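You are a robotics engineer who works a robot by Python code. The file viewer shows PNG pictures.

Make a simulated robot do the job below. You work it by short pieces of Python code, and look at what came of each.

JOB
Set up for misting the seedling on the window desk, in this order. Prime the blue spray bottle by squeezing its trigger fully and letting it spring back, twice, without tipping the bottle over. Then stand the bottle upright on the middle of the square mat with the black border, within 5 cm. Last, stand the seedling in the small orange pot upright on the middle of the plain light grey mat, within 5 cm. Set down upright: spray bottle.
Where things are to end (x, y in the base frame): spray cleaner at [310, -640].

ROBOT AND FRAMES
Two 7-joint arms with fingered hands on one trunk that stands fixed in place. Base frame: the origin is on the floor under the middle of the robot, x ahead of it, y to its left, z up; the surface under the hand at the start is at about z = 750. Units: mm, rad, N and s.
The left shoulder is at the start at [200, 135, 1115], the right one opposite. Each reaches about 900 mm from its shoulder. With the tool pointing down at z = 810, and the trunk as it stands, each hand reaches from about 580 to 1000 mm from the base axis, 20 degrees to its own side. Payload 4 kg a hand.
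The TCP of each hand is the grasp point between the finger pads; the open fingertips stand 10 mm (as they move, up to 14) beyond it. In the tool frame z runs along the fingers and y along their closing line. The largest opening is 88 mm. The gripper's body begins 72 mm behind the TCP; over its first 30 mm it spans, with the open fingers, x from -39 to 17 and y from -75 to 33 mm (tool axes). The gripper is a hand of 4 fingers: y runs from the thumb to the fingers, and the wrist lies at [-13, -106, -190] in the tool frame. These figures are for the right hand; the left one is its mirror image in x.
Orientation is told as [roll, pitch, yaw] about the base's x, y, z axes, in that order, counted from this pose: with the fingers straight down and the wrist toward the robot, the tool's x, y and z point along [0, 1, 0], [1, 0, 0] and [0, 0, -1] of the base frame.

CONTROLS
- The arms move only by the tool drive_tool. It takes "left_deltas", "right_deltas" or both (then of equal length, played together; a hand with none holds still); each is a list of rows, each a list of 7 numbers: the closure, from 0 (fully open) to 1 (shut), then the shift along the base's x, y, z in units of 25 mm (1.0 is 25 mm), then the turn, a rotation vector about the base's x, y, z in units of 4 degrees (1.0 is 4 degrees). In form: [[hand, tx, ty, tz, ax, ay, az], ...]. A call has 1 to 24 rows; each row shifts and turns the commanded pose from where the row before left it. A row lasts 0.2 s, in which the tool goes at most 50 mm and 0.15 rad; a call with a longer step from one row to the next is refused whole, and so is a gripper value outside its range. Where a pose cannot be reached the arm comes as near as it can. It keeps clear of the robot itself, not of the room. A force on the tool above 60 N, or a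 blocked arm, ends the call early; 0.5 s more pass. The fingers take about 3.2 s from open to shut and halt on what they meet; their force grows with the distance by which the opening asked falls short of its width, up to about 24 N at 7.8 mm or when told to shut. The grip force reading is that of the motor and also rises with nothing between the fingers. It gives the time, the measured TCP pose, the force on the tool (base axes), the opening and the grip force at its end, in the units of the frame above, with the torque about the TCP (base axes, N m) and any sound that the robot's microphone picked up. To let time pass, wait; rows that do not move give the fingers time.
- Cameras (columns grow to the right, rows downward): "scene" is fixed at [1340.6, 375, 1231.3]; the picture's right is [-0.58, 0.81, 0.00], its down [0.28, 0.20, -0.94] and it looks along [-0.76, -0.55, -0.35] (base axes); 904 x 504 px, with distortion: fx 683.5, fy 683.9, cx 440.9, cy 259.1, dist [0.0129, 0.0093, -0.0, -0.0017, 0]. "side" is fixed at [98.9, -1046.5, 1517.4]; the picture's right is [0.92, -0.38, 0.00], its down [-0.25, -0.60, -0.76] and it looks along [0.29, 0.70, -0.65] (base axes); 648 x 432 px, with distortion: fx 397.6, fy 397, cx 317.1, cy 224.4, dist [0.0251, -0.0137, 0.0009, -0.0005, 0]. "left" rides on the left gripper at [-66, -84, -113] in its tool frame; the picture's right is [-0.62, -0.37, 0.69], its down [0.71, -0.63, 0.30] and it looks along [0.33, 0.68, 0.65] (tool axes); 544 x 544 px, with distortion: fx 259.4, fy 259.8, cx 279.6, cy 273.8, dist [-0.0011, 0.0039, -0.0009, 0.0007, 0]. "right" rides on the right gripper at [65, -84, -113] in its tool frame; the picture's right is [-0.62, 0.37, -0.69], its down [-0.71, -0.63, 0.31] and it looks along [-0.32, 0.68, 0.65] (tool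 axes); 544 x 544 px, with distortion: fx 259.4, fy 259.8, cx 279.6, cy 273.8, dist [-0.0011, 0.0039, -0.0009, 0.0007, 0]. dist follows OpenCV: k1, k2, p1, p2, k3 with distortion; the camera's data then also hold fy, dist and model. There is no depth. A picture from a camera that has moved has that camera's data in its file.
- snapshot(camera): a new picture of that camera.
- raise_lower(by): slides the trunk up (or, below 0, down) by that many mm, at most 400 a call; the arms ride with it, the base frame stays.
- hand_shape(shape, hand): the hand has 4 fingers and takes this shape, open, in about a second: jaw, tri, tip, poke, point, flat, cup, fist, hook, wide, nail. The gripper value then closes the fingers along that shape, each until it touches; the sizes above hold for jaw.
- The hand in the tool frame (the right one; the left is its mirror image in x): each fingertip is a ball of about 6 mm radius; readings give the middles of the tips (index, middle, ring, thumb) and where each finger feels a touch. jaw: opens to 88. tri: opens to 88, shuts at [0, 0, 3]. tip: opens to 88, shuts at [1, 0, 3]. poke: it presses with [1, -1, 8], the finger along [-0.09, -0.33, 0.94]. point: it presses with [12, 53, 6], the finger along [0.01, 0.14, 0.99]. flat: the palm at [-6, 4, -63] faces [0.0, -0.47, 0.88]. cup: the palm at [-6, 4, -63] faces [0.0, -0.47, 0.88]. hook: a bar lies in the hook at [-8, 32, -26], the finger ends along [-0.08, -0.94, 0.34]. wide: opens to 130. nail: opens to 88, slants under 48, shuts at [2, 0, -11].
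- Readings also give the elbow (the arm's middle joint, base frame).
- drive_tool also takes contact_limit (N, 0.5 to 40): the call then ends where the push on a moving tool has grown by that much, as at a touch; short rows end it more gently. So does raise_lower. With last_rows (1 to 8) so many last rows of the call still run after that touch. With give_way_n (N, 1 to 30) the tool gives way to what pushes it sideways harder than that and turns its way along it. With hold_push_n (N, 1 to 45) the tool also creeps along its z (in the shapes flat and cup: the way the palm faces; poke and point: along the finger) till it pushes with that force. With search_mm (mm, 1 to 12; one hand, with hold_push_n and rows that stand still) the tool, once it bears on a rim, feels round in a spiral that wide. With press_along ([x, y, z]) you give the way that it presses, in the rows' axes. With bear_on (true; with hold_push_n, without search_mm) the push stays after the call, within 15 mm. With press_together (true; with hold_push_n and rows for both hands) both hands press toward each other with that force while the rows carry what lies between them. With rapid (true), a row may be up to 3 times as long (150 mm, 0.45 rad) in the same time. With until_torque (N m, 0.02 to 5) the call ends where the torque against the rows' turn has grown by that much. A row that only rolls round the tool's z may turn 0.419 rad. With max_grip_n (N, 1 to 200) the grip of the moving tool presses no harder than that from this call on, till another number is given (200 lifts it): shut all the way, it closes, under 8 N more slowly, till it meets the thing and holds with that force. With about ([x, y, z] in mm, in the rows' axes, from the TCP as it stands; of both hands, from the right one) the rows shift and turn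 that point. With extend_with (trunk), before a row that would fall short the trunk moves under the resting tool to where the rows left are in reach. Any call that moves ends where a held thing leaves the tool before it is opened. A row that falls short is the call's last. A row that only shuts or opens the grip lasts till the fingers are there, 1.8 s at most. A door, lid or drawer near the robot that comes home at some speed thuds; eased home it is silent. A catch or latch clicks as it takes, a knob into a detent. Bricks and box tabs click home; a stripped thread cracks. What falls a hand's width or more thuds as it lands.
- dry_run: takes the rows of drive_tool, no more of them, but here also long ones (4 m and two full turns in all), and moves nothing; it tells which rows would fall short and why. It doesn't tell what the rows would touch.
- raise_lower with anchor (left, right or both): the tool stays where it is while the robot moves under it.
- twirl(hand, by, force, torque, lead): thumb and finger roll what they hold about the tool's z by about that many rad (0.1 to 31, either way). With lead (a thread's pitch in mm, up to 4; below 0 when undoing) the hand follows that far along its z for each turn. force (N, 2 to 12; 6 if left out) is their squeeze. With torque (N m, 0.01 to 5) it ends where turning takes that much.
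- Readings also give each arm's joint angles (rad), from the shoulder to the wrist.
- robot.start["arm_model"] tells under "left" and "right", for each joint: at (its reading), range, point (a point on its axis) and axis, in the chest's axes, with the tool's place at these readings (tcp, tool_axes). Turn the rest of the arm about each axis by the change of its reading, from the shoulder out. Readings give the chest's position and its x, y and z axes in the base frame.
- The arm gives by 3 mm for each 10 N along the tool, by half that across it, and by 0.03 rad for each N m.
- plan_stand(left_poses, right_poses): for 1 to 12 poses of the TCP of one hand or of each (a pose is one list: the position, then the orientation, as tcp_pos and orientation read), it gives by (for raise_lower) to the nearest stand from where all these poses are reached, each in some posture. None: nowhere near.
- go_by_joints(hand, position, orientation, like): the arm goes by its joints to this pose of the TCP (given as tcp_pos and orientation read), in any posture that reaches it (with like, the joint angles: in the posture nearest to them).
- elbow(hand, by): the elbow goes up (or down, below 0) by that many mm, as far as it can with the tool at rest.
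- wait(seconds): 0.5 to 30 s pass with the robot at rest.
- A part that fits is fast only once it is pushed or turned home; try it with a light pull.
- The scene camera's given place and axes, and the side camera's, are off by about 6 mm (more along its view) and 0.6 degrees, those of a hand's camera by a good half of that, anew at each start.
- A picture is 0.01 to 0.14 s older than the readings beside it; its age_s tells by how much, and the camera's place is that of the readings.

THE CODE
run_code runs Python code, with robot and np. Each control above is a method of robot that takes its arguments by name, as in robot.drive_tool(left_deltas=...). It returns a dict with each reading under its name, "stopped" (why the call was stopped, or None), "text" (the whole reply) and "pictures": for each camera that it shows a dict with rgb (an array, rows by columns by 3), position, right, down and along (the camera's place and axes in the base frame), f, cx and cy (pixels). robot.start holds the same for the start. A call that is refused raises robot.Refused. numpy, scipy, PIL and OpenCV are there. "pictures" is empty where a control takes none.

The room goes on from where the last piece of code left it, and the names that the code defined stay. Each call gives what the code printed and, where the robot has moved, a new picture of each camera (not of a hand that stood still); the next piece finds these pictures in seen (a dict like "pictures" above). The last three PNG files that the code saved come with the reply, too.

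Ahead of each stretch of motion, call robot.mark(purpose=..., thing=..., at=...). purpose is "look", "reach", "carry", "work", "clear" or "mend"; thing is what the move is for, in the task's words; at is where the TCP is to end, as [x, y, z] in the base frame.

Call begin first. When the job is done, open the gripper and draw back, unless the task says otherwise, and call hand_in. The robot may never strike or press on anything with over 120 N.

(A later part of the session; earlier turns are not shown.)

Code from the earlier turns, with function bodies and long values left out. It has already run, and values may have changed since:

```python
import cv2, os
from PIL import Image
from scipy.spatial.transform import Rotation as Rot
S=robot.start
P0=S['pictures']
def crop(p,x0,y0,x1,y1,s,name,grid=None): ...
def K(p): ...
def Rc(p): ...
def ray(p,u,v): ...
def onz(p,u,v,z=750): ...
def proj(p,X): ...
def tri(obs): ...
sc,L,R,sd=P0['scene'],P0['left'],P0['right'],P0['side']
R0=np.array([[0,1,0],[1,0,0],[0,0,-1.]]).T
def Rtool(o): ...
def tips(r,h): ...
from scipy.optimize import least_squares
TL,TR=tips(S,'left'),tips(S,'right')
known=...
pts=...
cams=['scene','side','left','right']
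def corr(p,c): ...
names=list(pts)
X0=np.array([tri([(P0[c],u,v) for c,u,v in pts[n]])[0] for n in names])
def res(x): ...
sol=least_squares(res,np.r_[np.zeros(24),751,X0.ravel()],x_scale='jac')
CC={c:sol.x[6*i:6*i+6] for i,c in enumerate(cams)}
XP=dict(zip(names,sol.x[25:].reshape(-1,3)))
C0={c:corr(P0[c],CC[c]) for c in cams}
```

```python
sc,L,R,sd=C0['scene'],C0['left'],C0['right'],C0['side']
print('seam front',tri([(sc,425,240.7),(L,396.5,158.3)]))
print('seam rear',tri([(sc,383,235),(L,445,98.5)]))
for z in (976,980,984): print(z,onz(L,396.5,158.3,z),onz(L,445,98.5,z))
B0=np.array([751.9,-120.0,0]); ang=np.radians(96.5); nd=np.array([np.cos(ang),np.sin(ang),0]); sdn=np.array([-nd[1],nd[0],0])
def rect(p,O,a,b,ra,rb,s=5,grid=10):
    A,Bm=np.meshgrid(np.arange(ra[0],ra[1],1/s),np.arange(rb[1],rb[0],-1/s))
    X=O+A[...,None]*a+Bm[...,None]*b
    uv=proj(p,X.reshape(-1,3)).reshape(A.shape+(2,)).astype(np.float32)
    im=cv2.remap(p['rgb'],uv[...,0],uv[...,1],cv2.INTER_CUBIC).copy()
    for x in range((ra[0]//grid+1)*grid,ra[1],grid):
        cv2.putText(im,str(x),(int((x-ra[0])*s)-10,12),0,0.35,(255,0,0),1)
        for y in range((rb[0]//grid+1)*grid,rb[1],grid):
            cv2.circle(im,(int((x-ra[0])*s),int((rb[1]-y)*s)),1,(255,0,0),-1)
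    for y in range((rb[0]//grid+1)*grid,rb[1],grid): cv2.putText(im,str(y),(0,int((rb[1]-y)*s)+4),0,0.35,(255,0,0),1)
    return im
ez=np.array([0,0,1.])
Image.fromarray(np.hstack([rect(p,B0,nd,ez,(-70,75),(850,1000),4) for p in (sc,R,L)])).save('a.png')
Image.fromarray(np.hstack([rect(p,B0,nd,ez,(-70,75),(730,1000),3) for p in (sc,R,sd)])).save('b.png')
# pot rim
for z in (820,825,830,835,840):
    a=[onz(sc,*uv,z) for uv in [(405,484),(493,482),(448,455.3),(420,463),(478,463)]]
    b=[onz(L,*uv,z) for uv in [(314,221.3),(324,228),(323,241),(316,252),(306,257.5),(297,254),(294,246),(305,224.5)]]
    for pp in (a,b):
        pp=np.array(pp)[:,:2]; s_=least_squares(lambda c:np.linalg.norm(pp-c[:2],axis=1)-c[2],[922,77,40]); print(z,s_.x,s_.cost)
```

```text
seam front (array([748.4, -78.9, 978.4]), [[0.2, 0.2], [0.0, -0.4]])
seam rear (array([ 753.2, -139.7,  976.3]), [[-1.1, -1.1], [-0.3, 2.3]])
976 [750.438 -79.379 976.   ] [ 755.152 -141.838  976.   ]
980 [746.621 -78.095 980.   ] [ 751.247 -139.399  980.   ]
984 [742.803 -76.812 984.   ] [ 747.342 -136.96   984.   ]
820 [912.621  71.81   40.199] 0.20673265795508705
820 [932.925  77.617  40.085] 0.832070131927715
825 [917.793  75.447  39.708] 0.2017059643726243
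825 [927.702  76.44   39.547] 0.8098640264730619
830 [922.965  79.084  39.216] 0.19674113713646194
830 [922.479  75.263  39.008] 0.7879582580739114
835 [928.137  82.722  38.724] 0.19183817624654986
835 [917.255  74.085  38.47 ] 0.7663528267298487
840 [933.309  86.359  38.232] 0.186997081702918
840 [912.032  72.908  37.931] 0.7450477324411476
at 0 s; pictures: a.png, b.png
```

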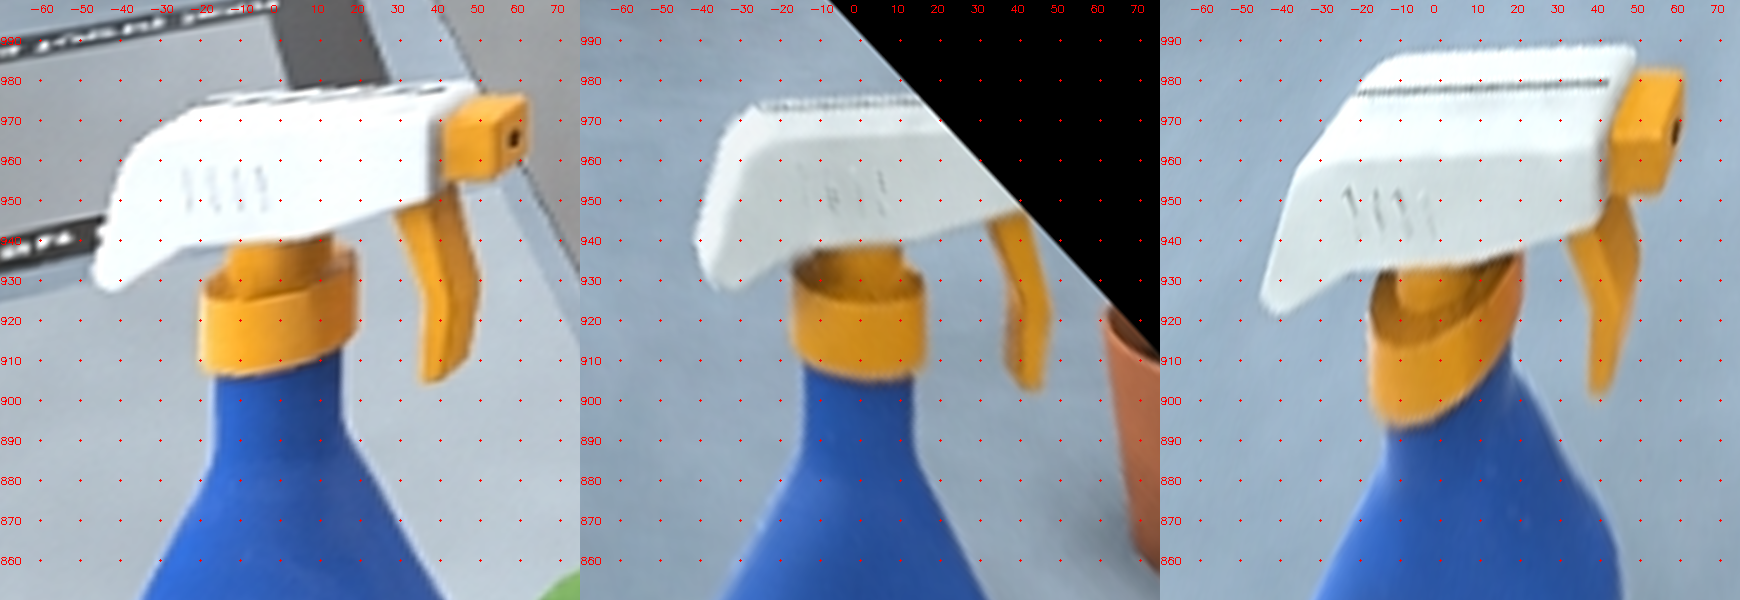

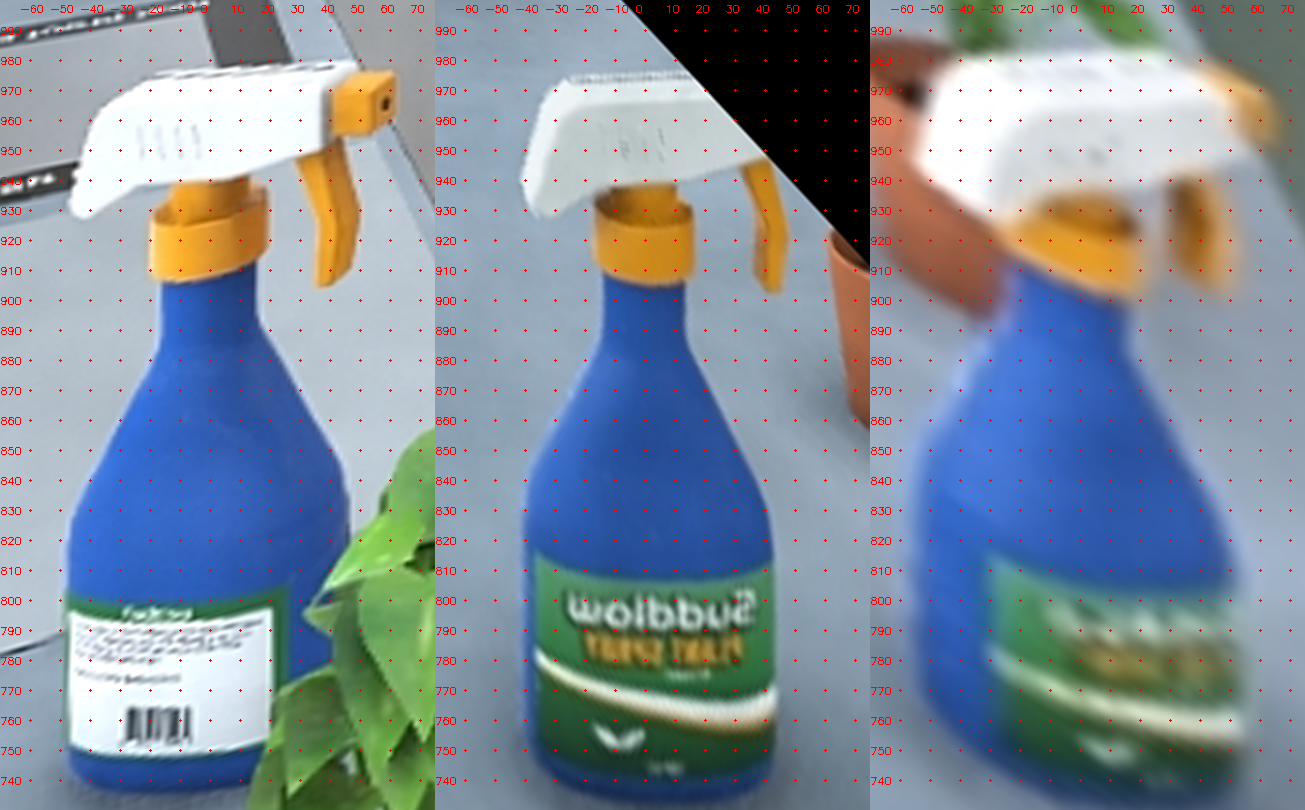

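```python
from scipy.spatial.transform import Slerp
def Rside(hand,head,tilt=0):
    h,t=np.radians(head),np.radians(tilt)
    z=np.array([np.cos(h)*np.cos(t),np.sin(h)*np.cos(t),-np.sin(t)])
    y=np.array([np.sin(h),-np.cos(h),0])*(1 if hand=='right' else -1)
    return np.array([np.cross(y,z),y,z]).T
def ori(Rm): return Rot.from_matrix(Rm@R0.T).as_euler('xyz')
def row(c,p0,Ra,p1,Rb):
    return [float(c)]+list((np.array(p1,float)-p0)/25)+list(np.degrees(Rot.from_matrix(Rb@Ra.T).as_rotvec())/4)
def longrows(p,Rm,wps):
    out=[];p=np.array(p,float)
    for q,Q in wps:
        out.append(row(0,p,Rm,q,Q)); p=np.array(q,float);Rm=Q
    return out
pR,RR=np.array(S['right_tcp_pos']),Rtool(S['right_orientation'])
pL,RL=np.array(S['left_tcp_pos']),Rtool(S['left_orientation'])
wR=[([660,-115,917],Rside('right',6)),([750,-105,917],Rside('right',6)),([752,-120,917],Rside('right',45)),([530,-380,960],Rside('right',35)),([307,-639,920],Rside('right',10))]
d=robot.dry_run(right_deltas=longrows(pR,RR,wR)); print(d)
wL=[([840,135,870],Rside('left',-35,25)),([922,77,810],Rside('left',-35,25)),([922,77,860],Rside('left',-35,25))]
d=robot.dry_run(left_deltas=longrows(pL,RL,wL)); print(d)
print('brush holder',onz(sd,438,265),onz(sc,175,337),onz(sc,254,290),onz(sc,100,315))
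print('big pot',onz(sc,282,205),'small black',onz(sc,371,207))
print('plant top',tri([(sc,450,362),(L,270,214),(sd,409,97)]))
print('platform',tri([(sc,516,190),(sd,262,178)]),tri([(sc,516,212),(sd,264,197)]))
AM=S['arm_model']
def fk(h,q,chest=np.array(S['chest position'])):
    m=AM[h]; P=np.array(m['point']+[m['tcp']],float); A=np.array(m['axis'],float); T=np.array(m['tool_axes'],float).T
    for i in range(7):
        Q=Rot.from_rotvec(A[i]/np.linalg.norm(A[i])*(q[i]-m['at'][i])).as_matrix()
        P[i+1:]=(P[i+1:]-P[i])@Q.T+P[i]; A[i+1:]=A[i+1:]@Q.T; T=Q@T
    return P+chest,T
def ik(h,p,Rm,q0):
    lo,hi=np.array(AM[h]['range']).T
    def f(q):
        P,T=fk(h,q); return np.r_[P[-1]-p,200*Rot.from_matrix(T@Rm.T).as_rotvec(),2*(q-q0)]
    s=least_squares(f,np.clip(q0,lo+1e-3,hi-1e-3),bounds=(lo,hi)); return s.x,np.linalg.norm(s.fun[:6])
def sim(h,q,p,Rm,wps,n=6):
    q=np.array(q)
    for p1,R1 in wps:
        sl=Slerp([0,1],Rot.from_matrix([Rm,R1]))
        for t in np.linspace(0,1,n+1)[1:]:
            q,e=ik(h,p+(np.array(p1)-p)*t,sl(t).as_matrix(),q)
        P,_=fk(h,q); print(p1,q.round(2),round(e,1),'elbow',P[3].round(),'w',P[5].round())
        p=np.array(p1,float);Rm=R1
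sim('right',S['right_joint angles'],pR,RR,wR)
sim('left',S['left_joint angles'],pL,RL,wL+[([575,-358,815],Rside('left',-95,25))])
```

```text
{'stopped': None, 'text': 'right hand would fall short: row 1, 2, 3 (row 1: joint 4 at its end (1 is at the shoulder); short by 381.0 mm and 2.007 rad; another posture of the arm reaches the last pose; with extend_with the robot looks for a place from which the rows are in reach)\nright fingertips at the last pose, as now bent (base frame): [[317.0, -687.0, 925.0], [318.0, -688.0, 911.0], [315.0, -689.0, 897.0], [299.0, -590.0, 920.0]]', 'right hand would fall short': 'row 1, 2, 3 (row 1: joint 4 at its end (1 is at the shoulder); short by 381.0 mm and 2.007 rad; another posture of the arm reaches the last pose; with extend_with the robot looks for a place from which the rows are in reach)', 'right fingertips at the last pose, as now bent (base frame)': [[317.0, -687.0, 925.0], [318.0, -688.0, 911.0], [315.0, -689.0, 897.0], [299.0, -590.0, 920.0]], 'pictures': {}}
{'stopped': None, 'text': 'every row is in reach\nleft fingertips at the last pose, as now bent (base frame): [[951.0, 115.0, 864.0], [948.0, 118.0, 851.0], [941.0, 123.0, 840.0], [892.0, 35.0, 860.0]]', 'every row is in reach': '', 'left fingertips at the last pose, as now bent (base frame)': [[951.0, 115.0, 864.0], [948.0, 118.0, 851.0], [941.0, 123.0, 840.0], [892.0, 35.0, 860.0]], 'pictures': {}}
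brush holder [ 668.891 -509.893  750.   ] [ 806.743 -520.556  750.   ] [ 612.931 -570.397  750.   ] [ 830.769 -690.846  750.   ]
big pot [ 200.692 -958.539  750.   ] small black [  80.236 -761.662  750.   ]
plant top (array([916.5,  70.2, 941.8]), [[-4.3, 4.1], [1.6, -0.7], [-1.3, -1.6]])
platform (array([ 303.5, -209.8,  929.3]), [[2.8, -2.3], [1.8, 1.8]]) (array([ 296.8, -217.7,  881.4]), [[-0.2, 0.2], [-0.1, -0.1]])
[660, -115, 917] [ 0.9   1.99  1.02  2.29  2.5   2.01 -3.  ] 20.2 elbow [ 424. -367.  950.] w [461. -51. 898.]
[750, -105, 917] [ 0.72  1.96  1.2   2.02  2.68  1.95 -3.  ] 0.0 elbow [ 469. -325.  965.] w [550. -20. 904.]
[752, -120, 917] [ 1.05  1.69  0.98  2.1   2.47  1.09 -2.64] 0.0 elbow [ 403. -428. 1054.] w [ 543. -179.  904.]
[530, -380, 960] [ 1.91  1.31  0.74  2.34  1.83  0.9  -2.06] 0.0 elbow [ 105. -478. 1180.] w [ 314. -402.  947.]
[307, -639, 920] [ 2.16  1.27  0.47  1.76  1.53  1.13 -1.43] 0.0 elbow [  15. -438. 1189.] w [ 102. -568.  907.]
[840, 135, 870] [-0.05  1.1  -0.1   1.85  0.06 -1.03  1.38] 0.0 elbow [ 538.  123. 1245.] w [634. 150. 939.]
[922, 77, 810] [-0.13  1.35 -0.08  1.39  0.22 -0.82  1.28] 0.0 elbow [ 557.   90. 1158.] w [716.  92. 879.]
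[922, 77, 860] [-0.14  1.22 -0.08  1.49  0.22 -0.79  1.28] 0.0 elbow [ 548.   90. 1203.] w [716.  92. 929.]
[575, -358, 815] [-0.68  1.25  0.17  1.81 -0.18 -1.11  1.14] 0.0 elbow [ 471.  -91. 1195.] w [ 485. -172.  884.]
at 0 s; pictures: scene, side
```

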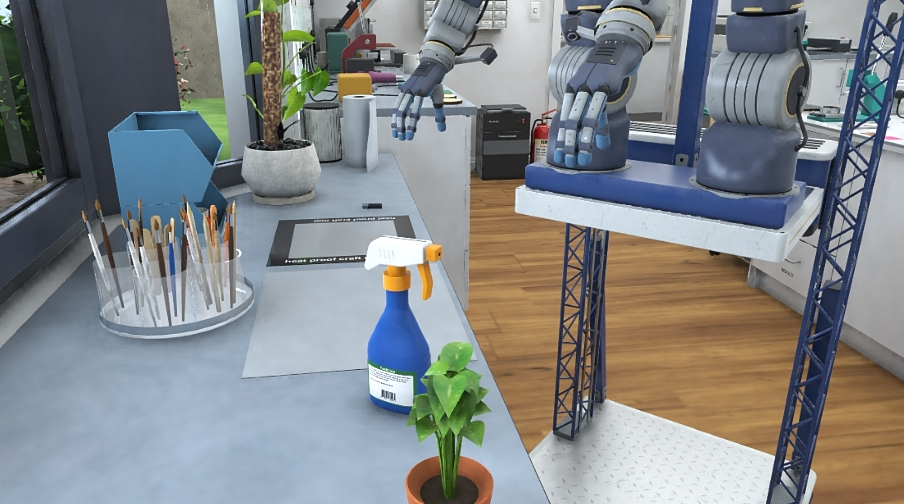

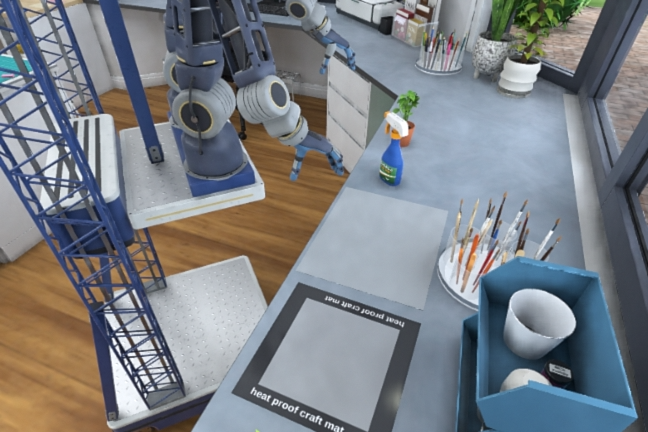

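```python
qR0=np.array(S['right_joint angles']); qL0=np.array(S['left_joint angles'])
PL,_=fk('left',qL0); print(PL.round())
def segd(A,B):
    a=np.vstack([np.linspace(A[i],A[i+1],15) for i in range(2,len(A)-1)]); b=np.vstack([np.linspace(B[i],B[i+1],15) for i in range(2,len(B)-1)])
    return np.linalg.norm(a[:,None]-b[None],axis=2).min()
for q0 in ([0,1.0,0,2.2,0,-1.4,-1.3],[0.3,1.1,0.4,2.2,-0.5,-1.4,-1.0],[0.3,1.1,-0.4,2.2,0.5,-1.4,-1.3]):
  for p in ([670,-114,917],[750,-105,917]):
    q,e=ik('right',np.array(p),Rside('right',6),np.array(q0,float)); P,_=fk('right',q); print(p,q.round(2),round(e,1),P[3].round(),P[4].round(),P[5].round(),segd(P,PL).round())
q1,e=ik('right',np.array([670,-114,917]),Rside('right',6),np.array([0,1.0,0,2.2,0,-1.4,-1.3]))
for t in np.linspace(0,1,11):
    P,T=fk('right',qR0+(q1-qR0)*t); print(round(t,1),P[-1].round(),T[:,2].round(2),T[:,1].round(2),P[5].round(),segd(P,PL).round())
```

```text
[[ 200.  136.  965.]
 [ 200.  136. 1115.]
 [ 211.  133. 1223.]
 [ 275.  120. 1469.]
 [ 371.   99. 1424.]
 [ 522.   67. 1271.]
 [ 564.   67. 1215.]
 [ 628.   54. 1081.]]
[670, -114, 917] [-0.04  1.22  0.32  2.26  0.73 -2.01  1.56] 0.1 [ 550. -110. 1205.] [ 548.  -78. 1101.] [470. -29. 905.] 151.0
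[750, -105, 917] [ 0.31  1.38  0.69  2.02  0.33 -2.01  1.  ] 0.1 [ 549. -222. 1154.] [ 574. -158. 1070.] [550. -20. 905.] 183.0
[670, -114, 917] [ 0.89  2.06  1.09  2.27 -0.67 -2.01  0.01] 8.6 [ 420. -356.  931.] [ 455. -256.  907.] [470. -39. 904.] 228.0
[750, -105, 917] [ 0.73  1.98  1.21  2.02 -0.48 -1.94  0.12] 0.0 [ 465. -325.  959.] [ 514. -232.  929.] [550. -19. 904.] 205.0
[670, -114, 917] [-1.6   2.06 -1.11  2.27  0.52 -0.24 -3.  ] 5.5 [223. 177. 932.] [316. 126. 910.] [470. -28. 912.] 221.0
[750, -105, 917] [-1.4   2.06 -1.28  2.04  0.42 -0.17 -3.  ] 7.3 [289. 168. 937.] [386. 125. 916.] [550. -18. 914.] 197.0
0.0 [ 383. -359. 1025.] [ 0.  0. -1.] [1. 0. 0.] [ 277. -372. 1215.] 272.0
0.1 [ 384. -368.  984.] [-0.24  0.07 -0.97] [ 0.94 -0.23 -0.25] [ 327. -369. 1195.] 277.0
0.2 [ 394. -381.  953.] [-0.38  0.07 -0.92] [ 0.8  -0.47 -0.37] [ 374. -356. 1169.] 281.0
0.3 [ 417. -394.  929.] [-0.41  0.02 -0.91] [ 0.66 -0.68 -0.31] [ 417. -334. 1138.] 285.0
0.4 [ 456. -402.  909.] [-0.34 -0.09 -0.93] [ 0.55 -0.82 -0.12] [ 453. -304. 1104.] 288.0
0.5 [ 507. -396.  895.] [-0.18 -0.22 -0.96] [ 0.46 -0.88  0.11] [ 481. -267. 1068.] 279.0
0.6 [ 565. -371.  885.] [ 0.09 -0.31 -0.95] [ 0.35 -0.88  0.32] [ 499. -224. 1031.] 264.0
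0.7 [ 619. -325.  882.] [ 0.41 -0.32 -0.86] [ 0.21 -0.88  0.43] [ 507. -176.  995.] 245.0
0.8 [ 659. -261.  886.] [ 0.72 -0.22 -0.66] [ 0.09 -0.91  0.4 ] [ 504. -127.  961.] 214.0
0.9 [ 677. -187.  899.] [ 0.93 -0.05 -0.37] [ 0.04 -0.97  0.25] [492. -77. 931.] 180.0
1.0 [ 670. -114.  917.] [ 0.99  0.1  -0.  ] [ 0.1  -0.99 -0.  ] [470. -29. 905.] 151.0
at 0 s; pictures: none, as the robot has not moved
```

```python
def Rtop(yaw,a=0): return Rot.from_euler('xz',[a,yaw],degrees=True).as_matrix()@R0
wL=[([690,-60,990],Rside('left',-10,35)),([690,-111,920],Rside('left',5.5,0)),([748,-105,920],Rside('left',5.5,0))]
sim('left',qL0,pL,RL,wL)
print(robot.dry_run(left_deltas=longrows(pL,RL,wL))['text'])
for a in (0,-20,25):
    wR=[([600,-260,1050],Rtop(3,a/2)),([752,-115,1030],Rtop(5.5,a)),([752,-115,960],Rtop(5.5,a))]
    sim('right',qR0,pR,RR,wR+[([530,-400,1010],Rtop(-25,a)),([307,-639,962],Rtop(-55,a))])
    z=[[0]*7]
    print(a,robot.dry_run(right_deltas=longrows(pR,RR,wR)+z*3,left_deltas=z*3+longrows(pL,RL,wL))['text'])
    print(a,robot.dry_run(right_deltas=longrows(pR,RR,wR),left_deltas=longrows(pL,RL,wL))['text'])
```

```text
[690, -60, 990] [ 0.39  1.63  1.56  2.12 -2.59  2.01  3.  ] 54.9 elbow [ 547.  238. 1095.] w [ 533.  -84. 1101.]
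[690, -111, 920] [ 0.19  1.75  1.47  1.85 -2.86  2.01  3.  ] 155.2 elbow [ 554.  166. 1048.] w [ 557. -155. 1026.]
[748, -105, 920] [ 0.07  1.73  1.45  1.56 -2.86  2.01  3.  ] 132.3 elbow [ 557.  122. 1055.] w [ 611. -192. 1013.]
every row is in reach
left fingertips at the last pose, as now bent (base frame): [[743.0, -56.0, 926.0], [744.0, -55.0, 912.0], [741.0, -55.0, 898.0], [752.0, -155.0, 921.0]]
[600, -260, 1050] [ 0.11  0.18 -0.38  2.29  1.33  0.38 -1.71] 0.0 elbow [ 297. -158. 1463.] w [ 495. -278. 1240.]
[752, -115, 1030] [-0.33  0.51 -0.43  1.89  1.12  0.28 -1.1 ] 0.0 elbow [ 397.  -83. 1414.] w [ 648. -138. 1220.]
[752, -115, 960] [-0.19  0.62 -0.25  1.93  1.8   0.19 -1.81] 0.1 elbow [ 435.  -99. 1388.] w [ 648. -138. 1150.]
[530, -400, 1010] [ 0.15  0.34 -0.73  2.34  1.78  0.44 -2.  ] 0.0 elbow [ 339. -180. 1446.] w [ 429. -367. 1200.]
[307, -639, 962] [ 0.84  0.75 -0.85  2.01  1.76  0.78 -1.93] 0.0 elbow [ 354. -348. 1364.] w [ 236. -559. 1152.]
0 left hand would fall short: row 4, 5, 6 (row 4: joint 6, 7 at its end (1 is at the shoulder); short by 36.0 mm and 0.384 rad; another posture of the arm reaches the last pose; with extend_with the robot looks for a place from which the rows are in reach)
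left fingertips at the last pose, as now bent (base frame): [[743.0, -56.0, 926.0], [744.0, -55.0, 912.0], [741.0, -55.0, 898.0], [752.0, -155.0, 921.0]]
right fingertips at the last pose, as now bent (base frame): [[800.0, -106.0, 958.0], [802.0, -120.0, 957.0], [804.0, -134.0, 960.0], [702.0, -120.0, 959.0]]
0 right hand would fall short: row 2 (row 2: the arm would meet the other arm; short by 126.0 mm and 0.017 rad; another posture of the arm reaches the last pose; with extend_with the robot looks for a place from which the rows are in reach)
left fingertips at the last pose, as now bent (base frame): [[743.0, -56.0, 926.0], [744.0, -55.0, 912.0], [741.0, -55.0, 898.0], [752.0, -155.0, 921.0]]
right fingertips at the last pose, as now bent (base frame): [[800.0, -106.0, 958.0], [802.0, -120.0, 957.0], [804.0, -134.0, 960.0], [702.0, -120.0, 959.0]]
[600, -260, 1050] [ 0.07  0.15 -0.32  2.33  1.52  0.16 -1.94] 0.0 elbow [ 286. -151. 1467.] w [ 493. -245. 1239.]
[752, -115, 1030] [-0.23  0.48 -0.12  1.9   1.95 -0.27 -2.12] 0.0 elbow [ 395.  -93. 1418.] w [ 641.  -72. 1213.]
[752, -115, 960] [-0.29  0.62 -0.19  1.94  1.29 -0.22 -1.4 ] 0.0 elbow [ 432.  -73. 1387.] w [ 641.  -72. 1143.]
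[530, -400, 1010] [ 0.46  0.25 -0.15  2.4   0.62 -0.25 -0.93] 0.0 elbow [ 309. -194. 1455.] w [ 456. -307. 1193.]
[307, -639, 962] [ 1.33  0.53 -0.02  2.12  0.09 -0.23 -0.6 ] 0.0 elbow [ 251. -341. 1408.] w [ 290. -522. 1145.]
-20 every row is in reach
left fingertips at the last pose, as now bent (base frame): [[743.0, -56.0, 926.0], [744.0, -55.0, 912.0], [741.0, -55.0, 898.0], [752.0, -155.0, 921.0]]
right fingertips at the last pose, as now bent (base frame): [[800.0, -107.0, 957.0], [802.0, -120.0, 961.0], [803.0, -132.0, 968.0], [702.0, -121.0, 959.0]]
-20 every row is in reach
left fingertips at the last pose, as now bent (base frame): [[743.0, -56.0, 926.0], [744.0, -55.0, 912.0], [741.0, -55.0, 898.0], [752.0, -155.0, 921.0]]
right fingertips at the last pose, as now bent (base frame): [[800.0, -107.0, 957.0], [802.0, -120.0, 961.0], [803.0, -132.0, 968.0], [702.0, -121.0, 959.0]]
[600, -260, 1050] [ 0.18  0.26 -0.43  2.23  1.29  0.64 -1.62] 0.0 elbow [ 318. -171. 1456.] w [ 497. -319. 1233.]
[752, -115, 1030] [-0.01  0.56 -0.25  1.85  1.41  0.64 -1.27] 0.0 elbow [ 420. -140. 1403.] w [ 655. -216. 1197.]
[752, -115, 960] [ 0.03  0.69 -0.2   1.88  1.64  0.62 -1.54] 0.0 elbow [ 456. -149. 1370.] w [ 655. -216. 1127.]
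[530, -400, 1010] [ 0.53  0.44 -0.56  2.23  1.54  0.87 -1.71] 0.0 elbow [ 347. -243. 1428.] w [ 395. -438. 1177.]
[307, -639, 962] [ 1.13  0.82 -0.7   1.84  1.58  1.14 -1.64] 0.0 elbow [ 299. -400. 1341.] w [ 171. -605. 1129.]
25 left hand would fall short: row 4, 5, 6 (row 4: joint 6, 7 at its end (1 is at the shoulder); short by 36.0 mm and 0.384 rad; another posture of the arm reaches the last pose; with extend_with the robot looks for a place from which the rows are in reach)
left fingertips at the last pose, as now bent (base frame): [[743.0, -56.0, 926.0], [744.0, -55.0, 912.0], [741.0, -55.0, 898.0], [752.0, -155.0, 921.0]]
right fingertips at the last pose, as now bent (base frame): [[800.0, -106.0, 961.0], [802.0, -118.0, 954.0], [803.0, -132.0, 951.0], [702.0, -120.0, 959.0]]
25 right hand would fall short: row 2 (row 2: the arm would meet the other arm; short by 85.0 mm and 0.105 rad; another posture of the arm reaches the last pose; with extend_with the robot looks for a place from which the rows are in reach)
left fingertips at the last pose, as now bent (base frame): [[743.0, -56.0, 926.0], [744.0, -55.0, 912.0], [741.0, -55.0, 898.0], [752.0, -155.0, 921.0]]
right fingertips at the last pose, as now bent (base frame): [[800.0, -106.0, 961.0], [802.0, -118.0, 954.0], [803.0, -132.0, 951.0], [702.0, -120.0, 959.0]]
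at 0 s; pictures: scene, side
```

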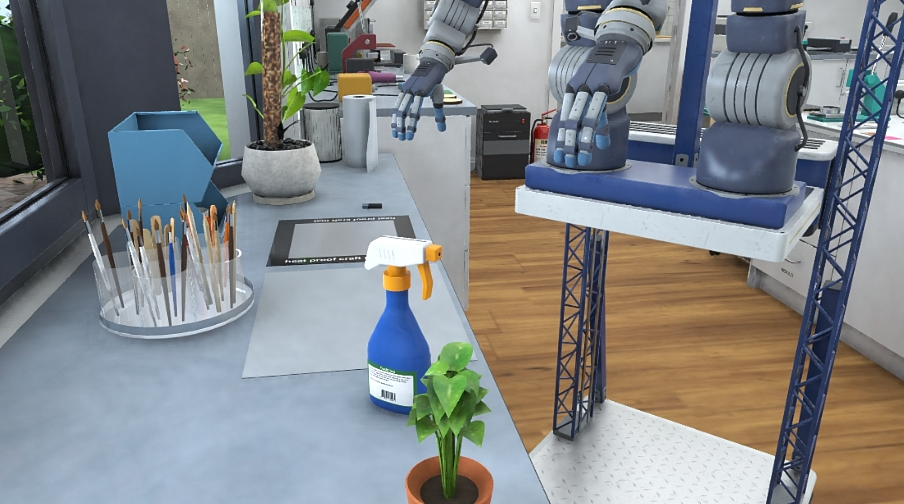

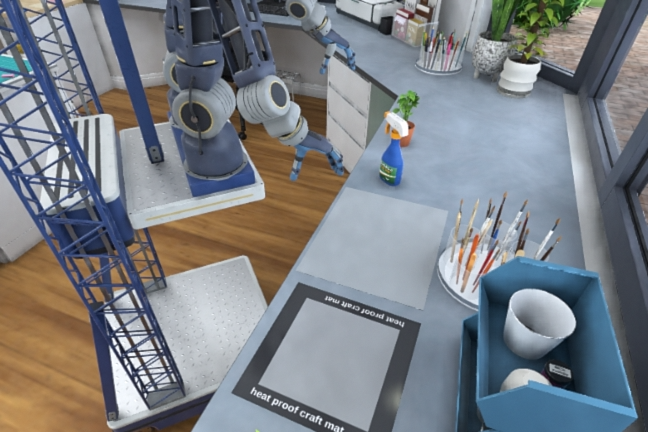

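```python
HEAD=5.5
Rp=Rside('left',HEAD)
pre=np.array([748,-105,920])-65*Rp[:,2]
for q0 in ([-0.8,1.0,0,1.8,0,-1.4,1.3],[-0.8,1.0,0,1.8,-1.0,-1.4,1.3]):
    for p in (pre,[748,-105,920]):
        q,e=ik('left',np.array(p),Rp,np.array(q0,float)); P,_=fk('left',q); print(p,q.round(2),round(e,1),P[3].round(),P[4].round(),P[5].round(),segd(P,fk('right',qR0)[0]).round())
q1,e=ik('left',pre,Rp,np.array([-0.8,1.0,0,1.8,-1.0,-1.4,1.3]))
for t in np.linspace(0,1,11):
    P,T=fk('left',qL0+(q1-qL0)*t); print(round(t,1),P[-1].round(),T[:,2].round(2),T[:,1].round(2),P[5].round(),segd(P,fk('right',qR0)[0]).round())
sim('left',qL0,pL,RL,[(pre,Rp)],n=20)
print(robot.dry_run(left_deltas=longrows(pL,RL,[(pre,Rp),([748,-105,920],Rp)]))['text'])
# the right hand thumb-down, for comparison
sim('right',qR0,pR,RR,[(pre,Rp),([748,-105,920],Rp)],n=20)
```

```text
[ 683.299 -111.23   920.   ] [-0.59  1.28  0.39  1.62  1.35 -1.9   1.25] 0.0 [ 486.  -75. 1186.] [ 512. -140. 1103.] [ 504. -235.  907.] 205.0
[748, -105, 920] [-0.51  1.33  0.4   1.45  1.22 -1.83  1.1 ] 0.0 [ 504.  -53. 1169.] [ 546. -120. 1094.] [ 569. -229.  907.] 245.0
[ 683.299 -111.23   920.   ] [-0.5   1.33  0.53  1.62  1.24 -2.01  1.22] 0.1 [ 505.  -51. 1172.] [ 526. -122. 1092.] [ 504. -235.  907.] 209.0
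[748, -105, 920] [-0.36  1.41  0.65  1.45  0.99 -2.01  1.  ] 0.0 [ 529.  -12. 1142.] [ 565.  -88. 1074.] [ 569. -229.  907.] 256.0
0.0 [ 628.   54. 1081.] [ 0. -0. -1.] [ 1. -0.  0.] [ 522.   67. 1271.] 272.0
0.1 [ 662.  -29. 1072.] [ 0.06 -0.28 -0.96] [1.   0.01 0.06] [ 545.   35. 1244.] 268.0
0.2 [ 692. -101. 1071.] [ 0.13 -0.52 -0.84] [0.99 0.08 0.1 ] [ 562.    1. 1214.] 265.0
0.3 [ 720. -156. 1074.] [ 0.22 -0.71 -0.67] [0.97 0.19 0.12] [ 574.  -34. 1180.] 261.0
0.4 [ 745. -192. 1075.] [ 0.34 -0.81 -0.48] [0.94 0.34 0.1 ] [ 580.  -68. 1144.] 257.0
0.5 [ 767. -208. 1068.] [ 0.49 -0.82 -0.3 ] [0.86 0.5  0.05] [ 581. -101. 1106.] 254.0
0.6 [ 780. -205. 1050.] [ 0.65 -0.74 -0.15] [ 0.75  0.66 -0.01] [ 575. -133. 1067.] 250.0
0.7 [ 781. -189. 1022.] [ 0.81 -0.59 -0.05] [ 0.58  0.81 -0.07] [ 564. -163. 1027.] 248.0
0.8 [ 765. -164.  987.] [ 0.93 -0.38 -0.01] [ 0.38  0.92 -0.1 ] [ 549. -190.  987.] 240.0
0.9 [ 732. -136.  951.] [ 0.99 -0.14  0.  ] [ 0.14  0.99 -0.08] [ 529. -214.  947.] 220.0
1.0 [ 683. -111.  920.] [1.  0.1 0. ] [-0.1  1.  -0. ] [ 504. -235.  907.] 209.0
[ 683.299 -111.23   920.   ] [ 0.2   1.75  1.47  1.88 -2.86  2.01  3.  ] 157.9 elbow [ 554.  171. 1047.] w [ 552. -150. 1028.]
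every row is in reach
left fingertips at the last pose, as now bent (base frame): [[743.0, -56.0, 926.0], [744.0, -55.0, 912.0], [741.0, -55.0, 898.0], [752.0, -155.0, 921.0]]
[ 683.299 -111.23   920.   ] [-0.93  1.77 -1.52  2.32  2.86  2.01 -3.  ] 116.8 elbow [ 441.  126. 1043.] w [ 534. -181. 1068.]
[748, -105, 920] [-0.79  1.73 -1.51  2.07  2.86  1.99 -3.  ] 109.0 elbow [ 477.   91. 1057.] w [ 601. -206. 1059.]
at 0 s; pictures: scene, side
```

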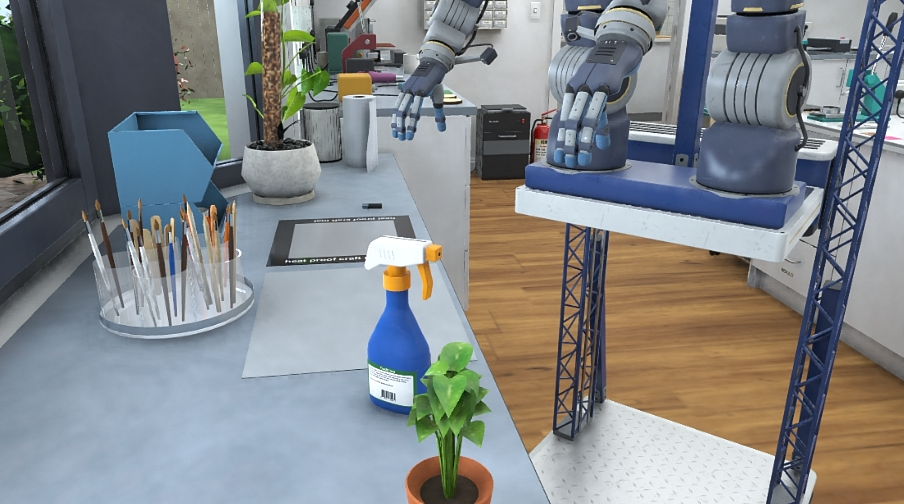

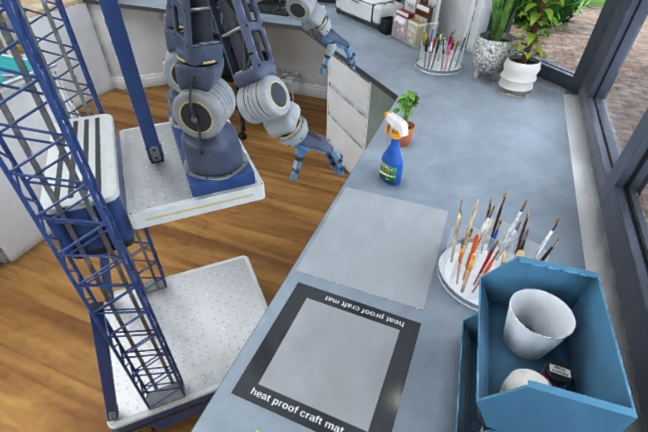

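```python
from scipy.interpolate import CubicSpline, PchipInterpolator
from scipy.spatial.transform import RotationSpline
def path(p,Rm,wps,n,ease=True):
    Ps=np.array([p]+[w[0] for w in wps],float); Rs=Rot.from_matrix([Rm]+[w[1] for w in wps])
    d=[max(np.linalg.norm(Ps[i+1]-Ps[i])/50,(Rs[i+1]*Rs[i].inv()).magnitude()/0.15,1e-3) for i in range(len(wps))]
    u=np.r_[0,np.cumsum(d)];u/=u[-1]
    w=np.ones(n)
    if ease and n>=5: w[0]=w[-1]=0.4; w[1]=w[-2]=0.75
    t=np.clip(np.cumsum(w)/w.sum(),0,1)
    return list(zip(PchipInterpolator(u,Ps)(t),RotationSpline(u,Rs)(t).as_matrix()))
def rows_of(p,Rm,pp,c):
    out=[];p=np.array(p,float); cs=np.broadcast_to(c,len(pp))
    for (q,Q),ci in zip(pp,cs):
        out.append(row(ci,p,Rm,q,Q)); p=np.array(q,float);Rm=Q
    a=np.array(out); print('rows',len(a),'max step',np.linalg.norm(a[:,1:4],axis=1).max()*25,np.radians(np.linalg.norm(a[:,4:],axis=1).max()*4))
    return out
def show(r,h):
    print('stopped',r['stopped'],'t',r['time'])
    for k,v in r.items():
        if k.startswith(h) or k not in S: print('  ',k,v)
q1,e=ik('left',pre,Rp,np.array([-0.8,1.0,0,1.8,0,-1.4,1.3]))
Tm=lambda t: Rot.from_matrix(fk('left',qL0+(q1-qL0)*t)[1]).as_matrix()
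G=np.array([750.2,-105.2,920.]); pre=G-50*Rp[:,2]
pp=path(pL,RL,[([645,-30,1045],Tm(0.25)),([655,-90,995],Tm(0.5)),([668,-112,945],Tm(0.75)),(pre,Rp)],20)
sim('left',qL0,pL,RL,[(a.round(),b) for a,b in pp],n=2)
print([ (a+b@np.array([0,62,9])).round().tolist() for a,b in pp])
rows=rows_of(pL,RL,pp,0)
print(robot.dry_run(left_deltas=rows+[row(0,pre,Rp,G,Rp)])['text'])
```

```text
[ 632.   47. 1077.] [-0.18  0.13  0.03  2.24 -0.65  0.15  0.85] 0.0 elbow [ 280.  120. 1468.] w [ 524.   69. 1265.]
[ 634.   33. 1073.] [-0.1   0.14  0.1   2.27 -0.57  0.06  0.84] 0.0 elbow [ 285.  123. 1467.] w [ 522.   72. 1255.]
[ 637.   16. 1067.] [ 0.02  0.17  0.22  2.3  -0.56 -0.08  0.9 ] 0.0 elbow [ 295.  130. 1465.] w [ 519.   77. 1239.]
[ 640.   -1. 1060.] [ 0.04  0.21  0.23  2.34 -0.53 -0.23  0.95] 0.0 elbow [ 309.  131. 1461.] w [ 515.   80. 1219.]
[ 643.  -17. 1052.] [ 0.04  0.26  0.23  2.37 -0.47 -0.4   0.97] 0.0 elbow [ 327.  132. 1454.] w [ 512.   81. 1195.]
[ 645.  -32. 1044.] [ 0.02  0.32  0.23  2.4  -0.39 -0.57  0.99] 0.0 elbow [ 348.  131. 1446.] w [ 506.   79. 1170.]
[ 648.  -47. 1035.] [ 0.    0.4   0.24  2.43 -0.3  -0.74  1.  ] 0.0 elbow [ 373.  127. 1433.] w [ 500.   71. 1142.]
[ 650.  -61. 1024.] [-0.03  0.49  0.26  2.45 -0.19 -0.92  1.01] 0.0 elbow [ 401.  121. 1416.] w [ 491.   58. 1113.]
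[ 652.  -74. 1013.] [-0.07  0.59  0.29  2.46 -0.08 -1.1   1.04] 0.0 elbow [ 429.  110. 1395.] w [ 482.   42. 1085.]
[ 654.  -85. 1001.] [-0.11  0.7   0.32  2.45  0.04 -1.28  1.08] 0.0 elbow [ 455.   96. 1369.] w [ 472.   21. 1057.]
[656. -93. 990.] [-0.15  0.8   0.36  2.43  0.16 -1.43  1.13] 0.0 elbow [ 477.   81. 1342.] w [ 463.   -2. 1031.]
[ 659. -100.  978.] [-0.19  0.9   0.41  2.38  0.3  -1.57  1.19] 0.0 elbow [ 494.   64. 1313.] w [ 456.  -28. 1008.]
[ 661. -106.  965.] [-0.23  0.99  0.46  2.32  0.44 -1.69  1.24] 0.0 elbow [ 508.   47. 1284.] w [450. -58. 985.]
[ 664. -111.  953.] [-0.27  1.08  0.51  2.23  0.57 -1.78  1.27] 0.0 elbow [ 516.   31. 1257.] w [448. -89. 967.]
[ 668. -112.  944.] [-0.29  1.15  0.55  2.14  0.7  -1.85  1.29] 0.0 elbow [ 521.   18. 1235.] w [ 451. -119.  953.]
[ 674. -112.  937.] [-0.32  1.2   0.59  2.03  0.82 -1.91  1.27] 0.0 elbow [ 523.    7. 1216.] w [ 459. -149.  942.]
[ 681. -112.  930.] [-0.35  1.26  0.61  1.91  0.93 -1.96  1.24] 0.0 elbow [ 523.   -5. 1197.] w [ 473. -178.  930.]
[ 689. -111.  925.] [-0.39  1.31  0.61  1.77  1.03 -2.01  1.2 ] 0.0 elbow [ 521.  -18. 1180.] w [ 493. -205.  919.]
[ 696. -111.  921.] [-0.44  1.33  0.57  1.64  1.13 -2.01  1.18] 0.0 elbow [ 515.  -34. 1170.] w [ 511. -225.  911.]
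[ 700. -110.  920.] [-0.46  1.34  0.55  1.58  1.18 -2.01  1.17] 0.0 elbow [ 511.  -42. 1166.] w [ 521. -234.  907.]
[[694.0, 47.0, 1069.0], [696.0, 34.0, 1066.0], [700.0, 16.0, 1062.0], [703.0, 0.0, 1056.0], [705.0, -14.0, 1050.0], [708.0, -27.0, 1043.0], [710.0, -39.0, 1035.0], [711.0, -49.0, 1024.0], [712.0, -57.0, 1013.0], [712.0, -63.0, 1001.0], [712.0, -65.0, 988.0], [711.0, -66.0, 974.0], [709.0, -66.0, 960.0], [707.0, -65.0, 947.0], [704.0, -61.0, 938.0], [703.0, -57.0, 931.0], [702.0, -53.0, 926.0], [702.0, -50.0, 923.0], [703.0, -48.0, 921.0], [703.0, -47.0, 920.0]]
rows 20 max step 18.92084570322164 0.1464498049049429
every row is in reach
left fingertips at the last pose, as now bent (base frame): [[745.0, -57.0, 926.0], [746.0, -55.0, 912.0], [743.0, -56.0, 898.0], [754.0, -155.0, 921.0]]
at 0 s; pictures: scene, side
```

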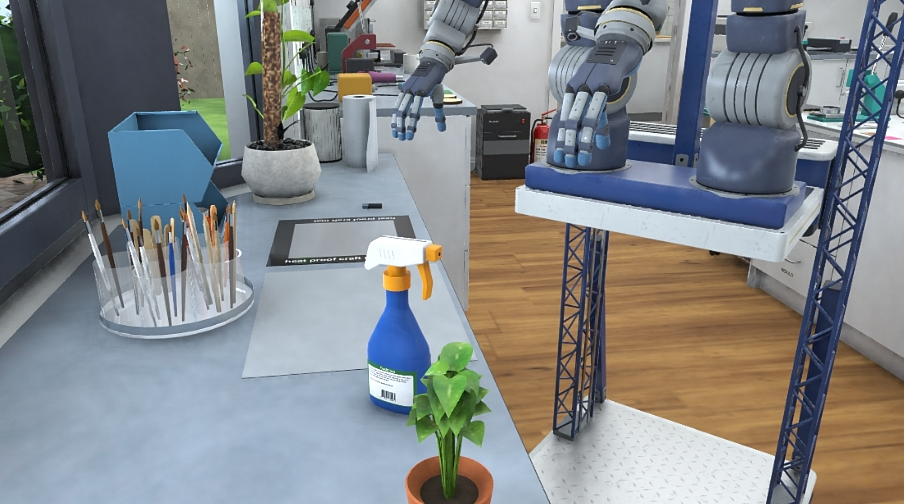

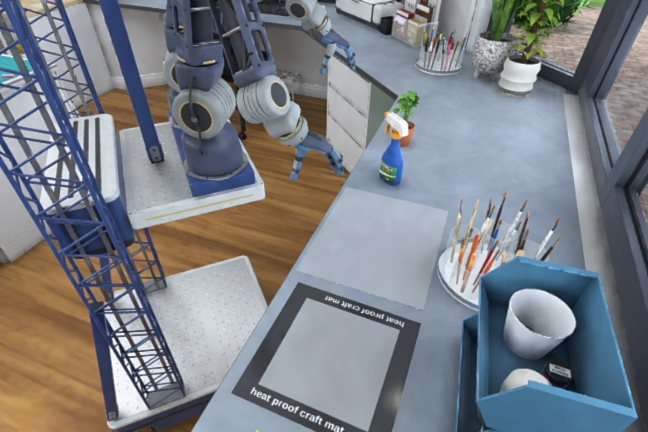

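```python
robot.mark(purpose='reach',thing='trigger of the blue spray bottle',at=G.tolist())
r=robot.hand_shape(shape='tri',hand='left'); print(r['left_fingertips'])
r=robot.drive_tool(left_deltas=rows); show(r,'left'); print(r['chest position'],r['right_tcp_pos'])
cmd={'left':(pre.copy(),Rp.copy()),'right':(pR.copy(),RR.copy())}
```

```text
[[-6.9, 49.1, 2.0], [6.9, 49.5, 2.9], [20.3, -6.5, -41.5], [-0.5, -50.1, 1.6]]
stopped None t 5.9
   left_tcp_pos [698.7, -108.6, 922.7]
   left_orientation [-1.568, -0.003, 1.668]
   left_contact_force [-0.7, -0.3, -0.3]
   left_moment [0.01, -0.01, 0.05]
   left_width 86.4
   left_finger_force 0.1
   left_shape tri
   left_fingertips [[-6.9, 49.1, 2.0], [6.9, 49.5, 2.9], [21.7, -6.1, -45.5], [-0.5, -50.1, 1.6]]
   left_joint angles [-0.637, 1.257, 0.302, 1.597, 1.389, -1.812, 1.23]
   left_elbow [481.4, -84.4, 1194.5]
   left joints allow a turn about the tool's z of [2.443, -2.967]
[201.0, -0.0, 1114.8] [382.8, -359.5, 1024.7]
at 6 s; pictures: scene, left, side
```

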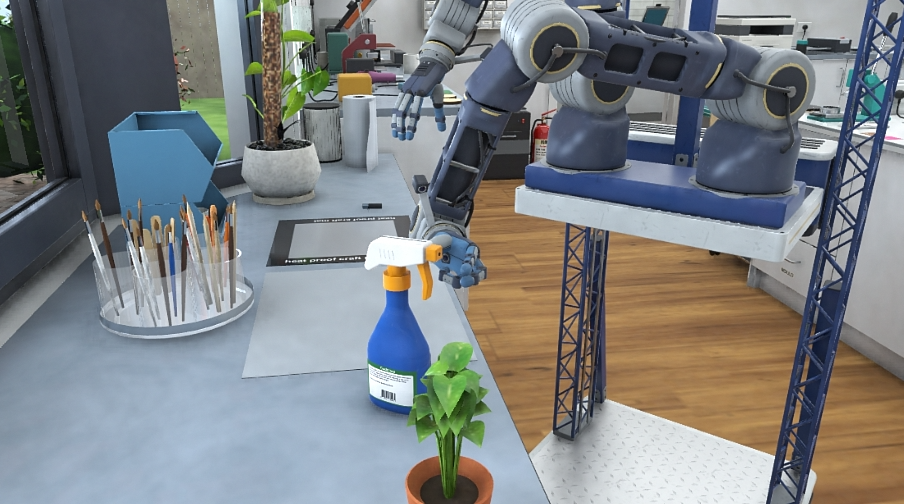

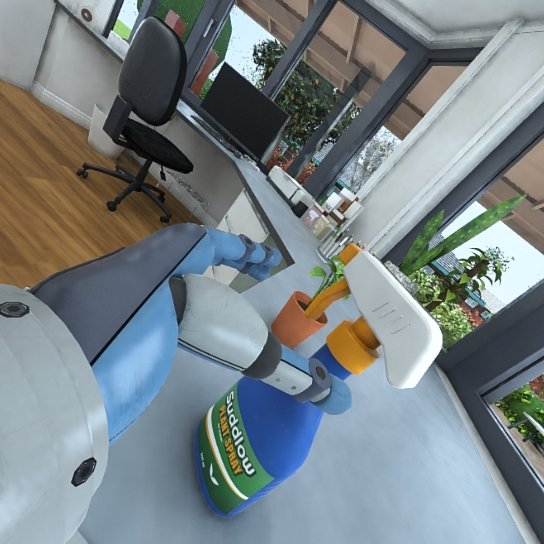

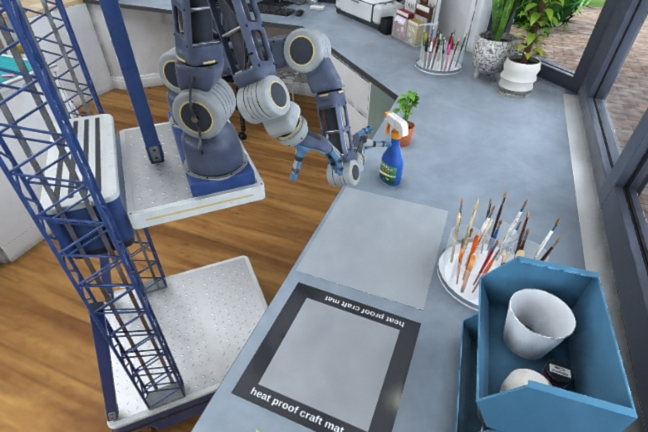

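```python
P1=dict(seen); r1=r
def cc(c,src=None): return corr((src or seen)[c],CC[c])
def overlay(p,lines,box,s,dots=()):
    x0,y0,x1,y1=box
    im=cv2.resize(p['rgb'][y0:y1,x0:x1],None,fx=s,fy=s,interpolation=cv2.INTER_CUBIC).copy()
    f=lambda X:((proj(p,X)-[x0,y0]+0.5)*s).round().astype(np.int32)
    for l in lines: cv2.polylines(im,[f(l)],False,(255,0,0),1,cv2.LINE_AA)
    for d_ in dots: cv2.circle(im,tuple(int(v) for v in f(d_)[0]),2,(255,0,255),-1)
    for x in range((x0//10+1)*10,x1,10): cv2.putText(im,str(x),(int((x-x0+.5)*s)-10,18),0,0.35,(255,0,0),1); cv2.line(im,(int((x-x0+.5)*s),0),(int((x-x0+.5)*s),7),(255,0,0),1)
    for y in range((y0//10+1)*10,y1,10): cv2.putText(im,str(y),(8,int((y-y0+.5)*s)+4),0,0.35,(255,0,0),1); cv2.line(im,(0,int((y-y0+.5)*s)),(7,int((y-y0+.5)*s)),(255,0,0),1)
    return im
def circ(c,z,rad): 
    a=np.linspace(0,2*np.pi,40); return np.c_[c[0]+rad*np.cos(a),c[1]+rad*np.sin(a),np.full(40,z)]
def bp(s,l,z): return B0+s*nd+l*sdn+z*ez
prof=[(32,950),(40,927),(38,907),(44,907),(47,927),(42,950)]
lines=[circ(B0,912,17),circ(B0,932,17)]+[np.array([bp(s,l,z) for s,z in prof]) for l in (-6,6)]
Image.fromarray(overlay(cc('left'),lines,(240,230,450,420),5,tips(r,'left'))).save('a.png')
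Image.fromarray(overlay(cc('scene'),lines,(360,220,500,320),7,tips(r,'left'))).save('b.png')
Image.fromarray(overlay(cc('side'),lines,(350,100,420,170),12,tips(r,'left'))).save('c.png')
```

```text
at 6 s; pictures: a.png, b.png, c.png
```

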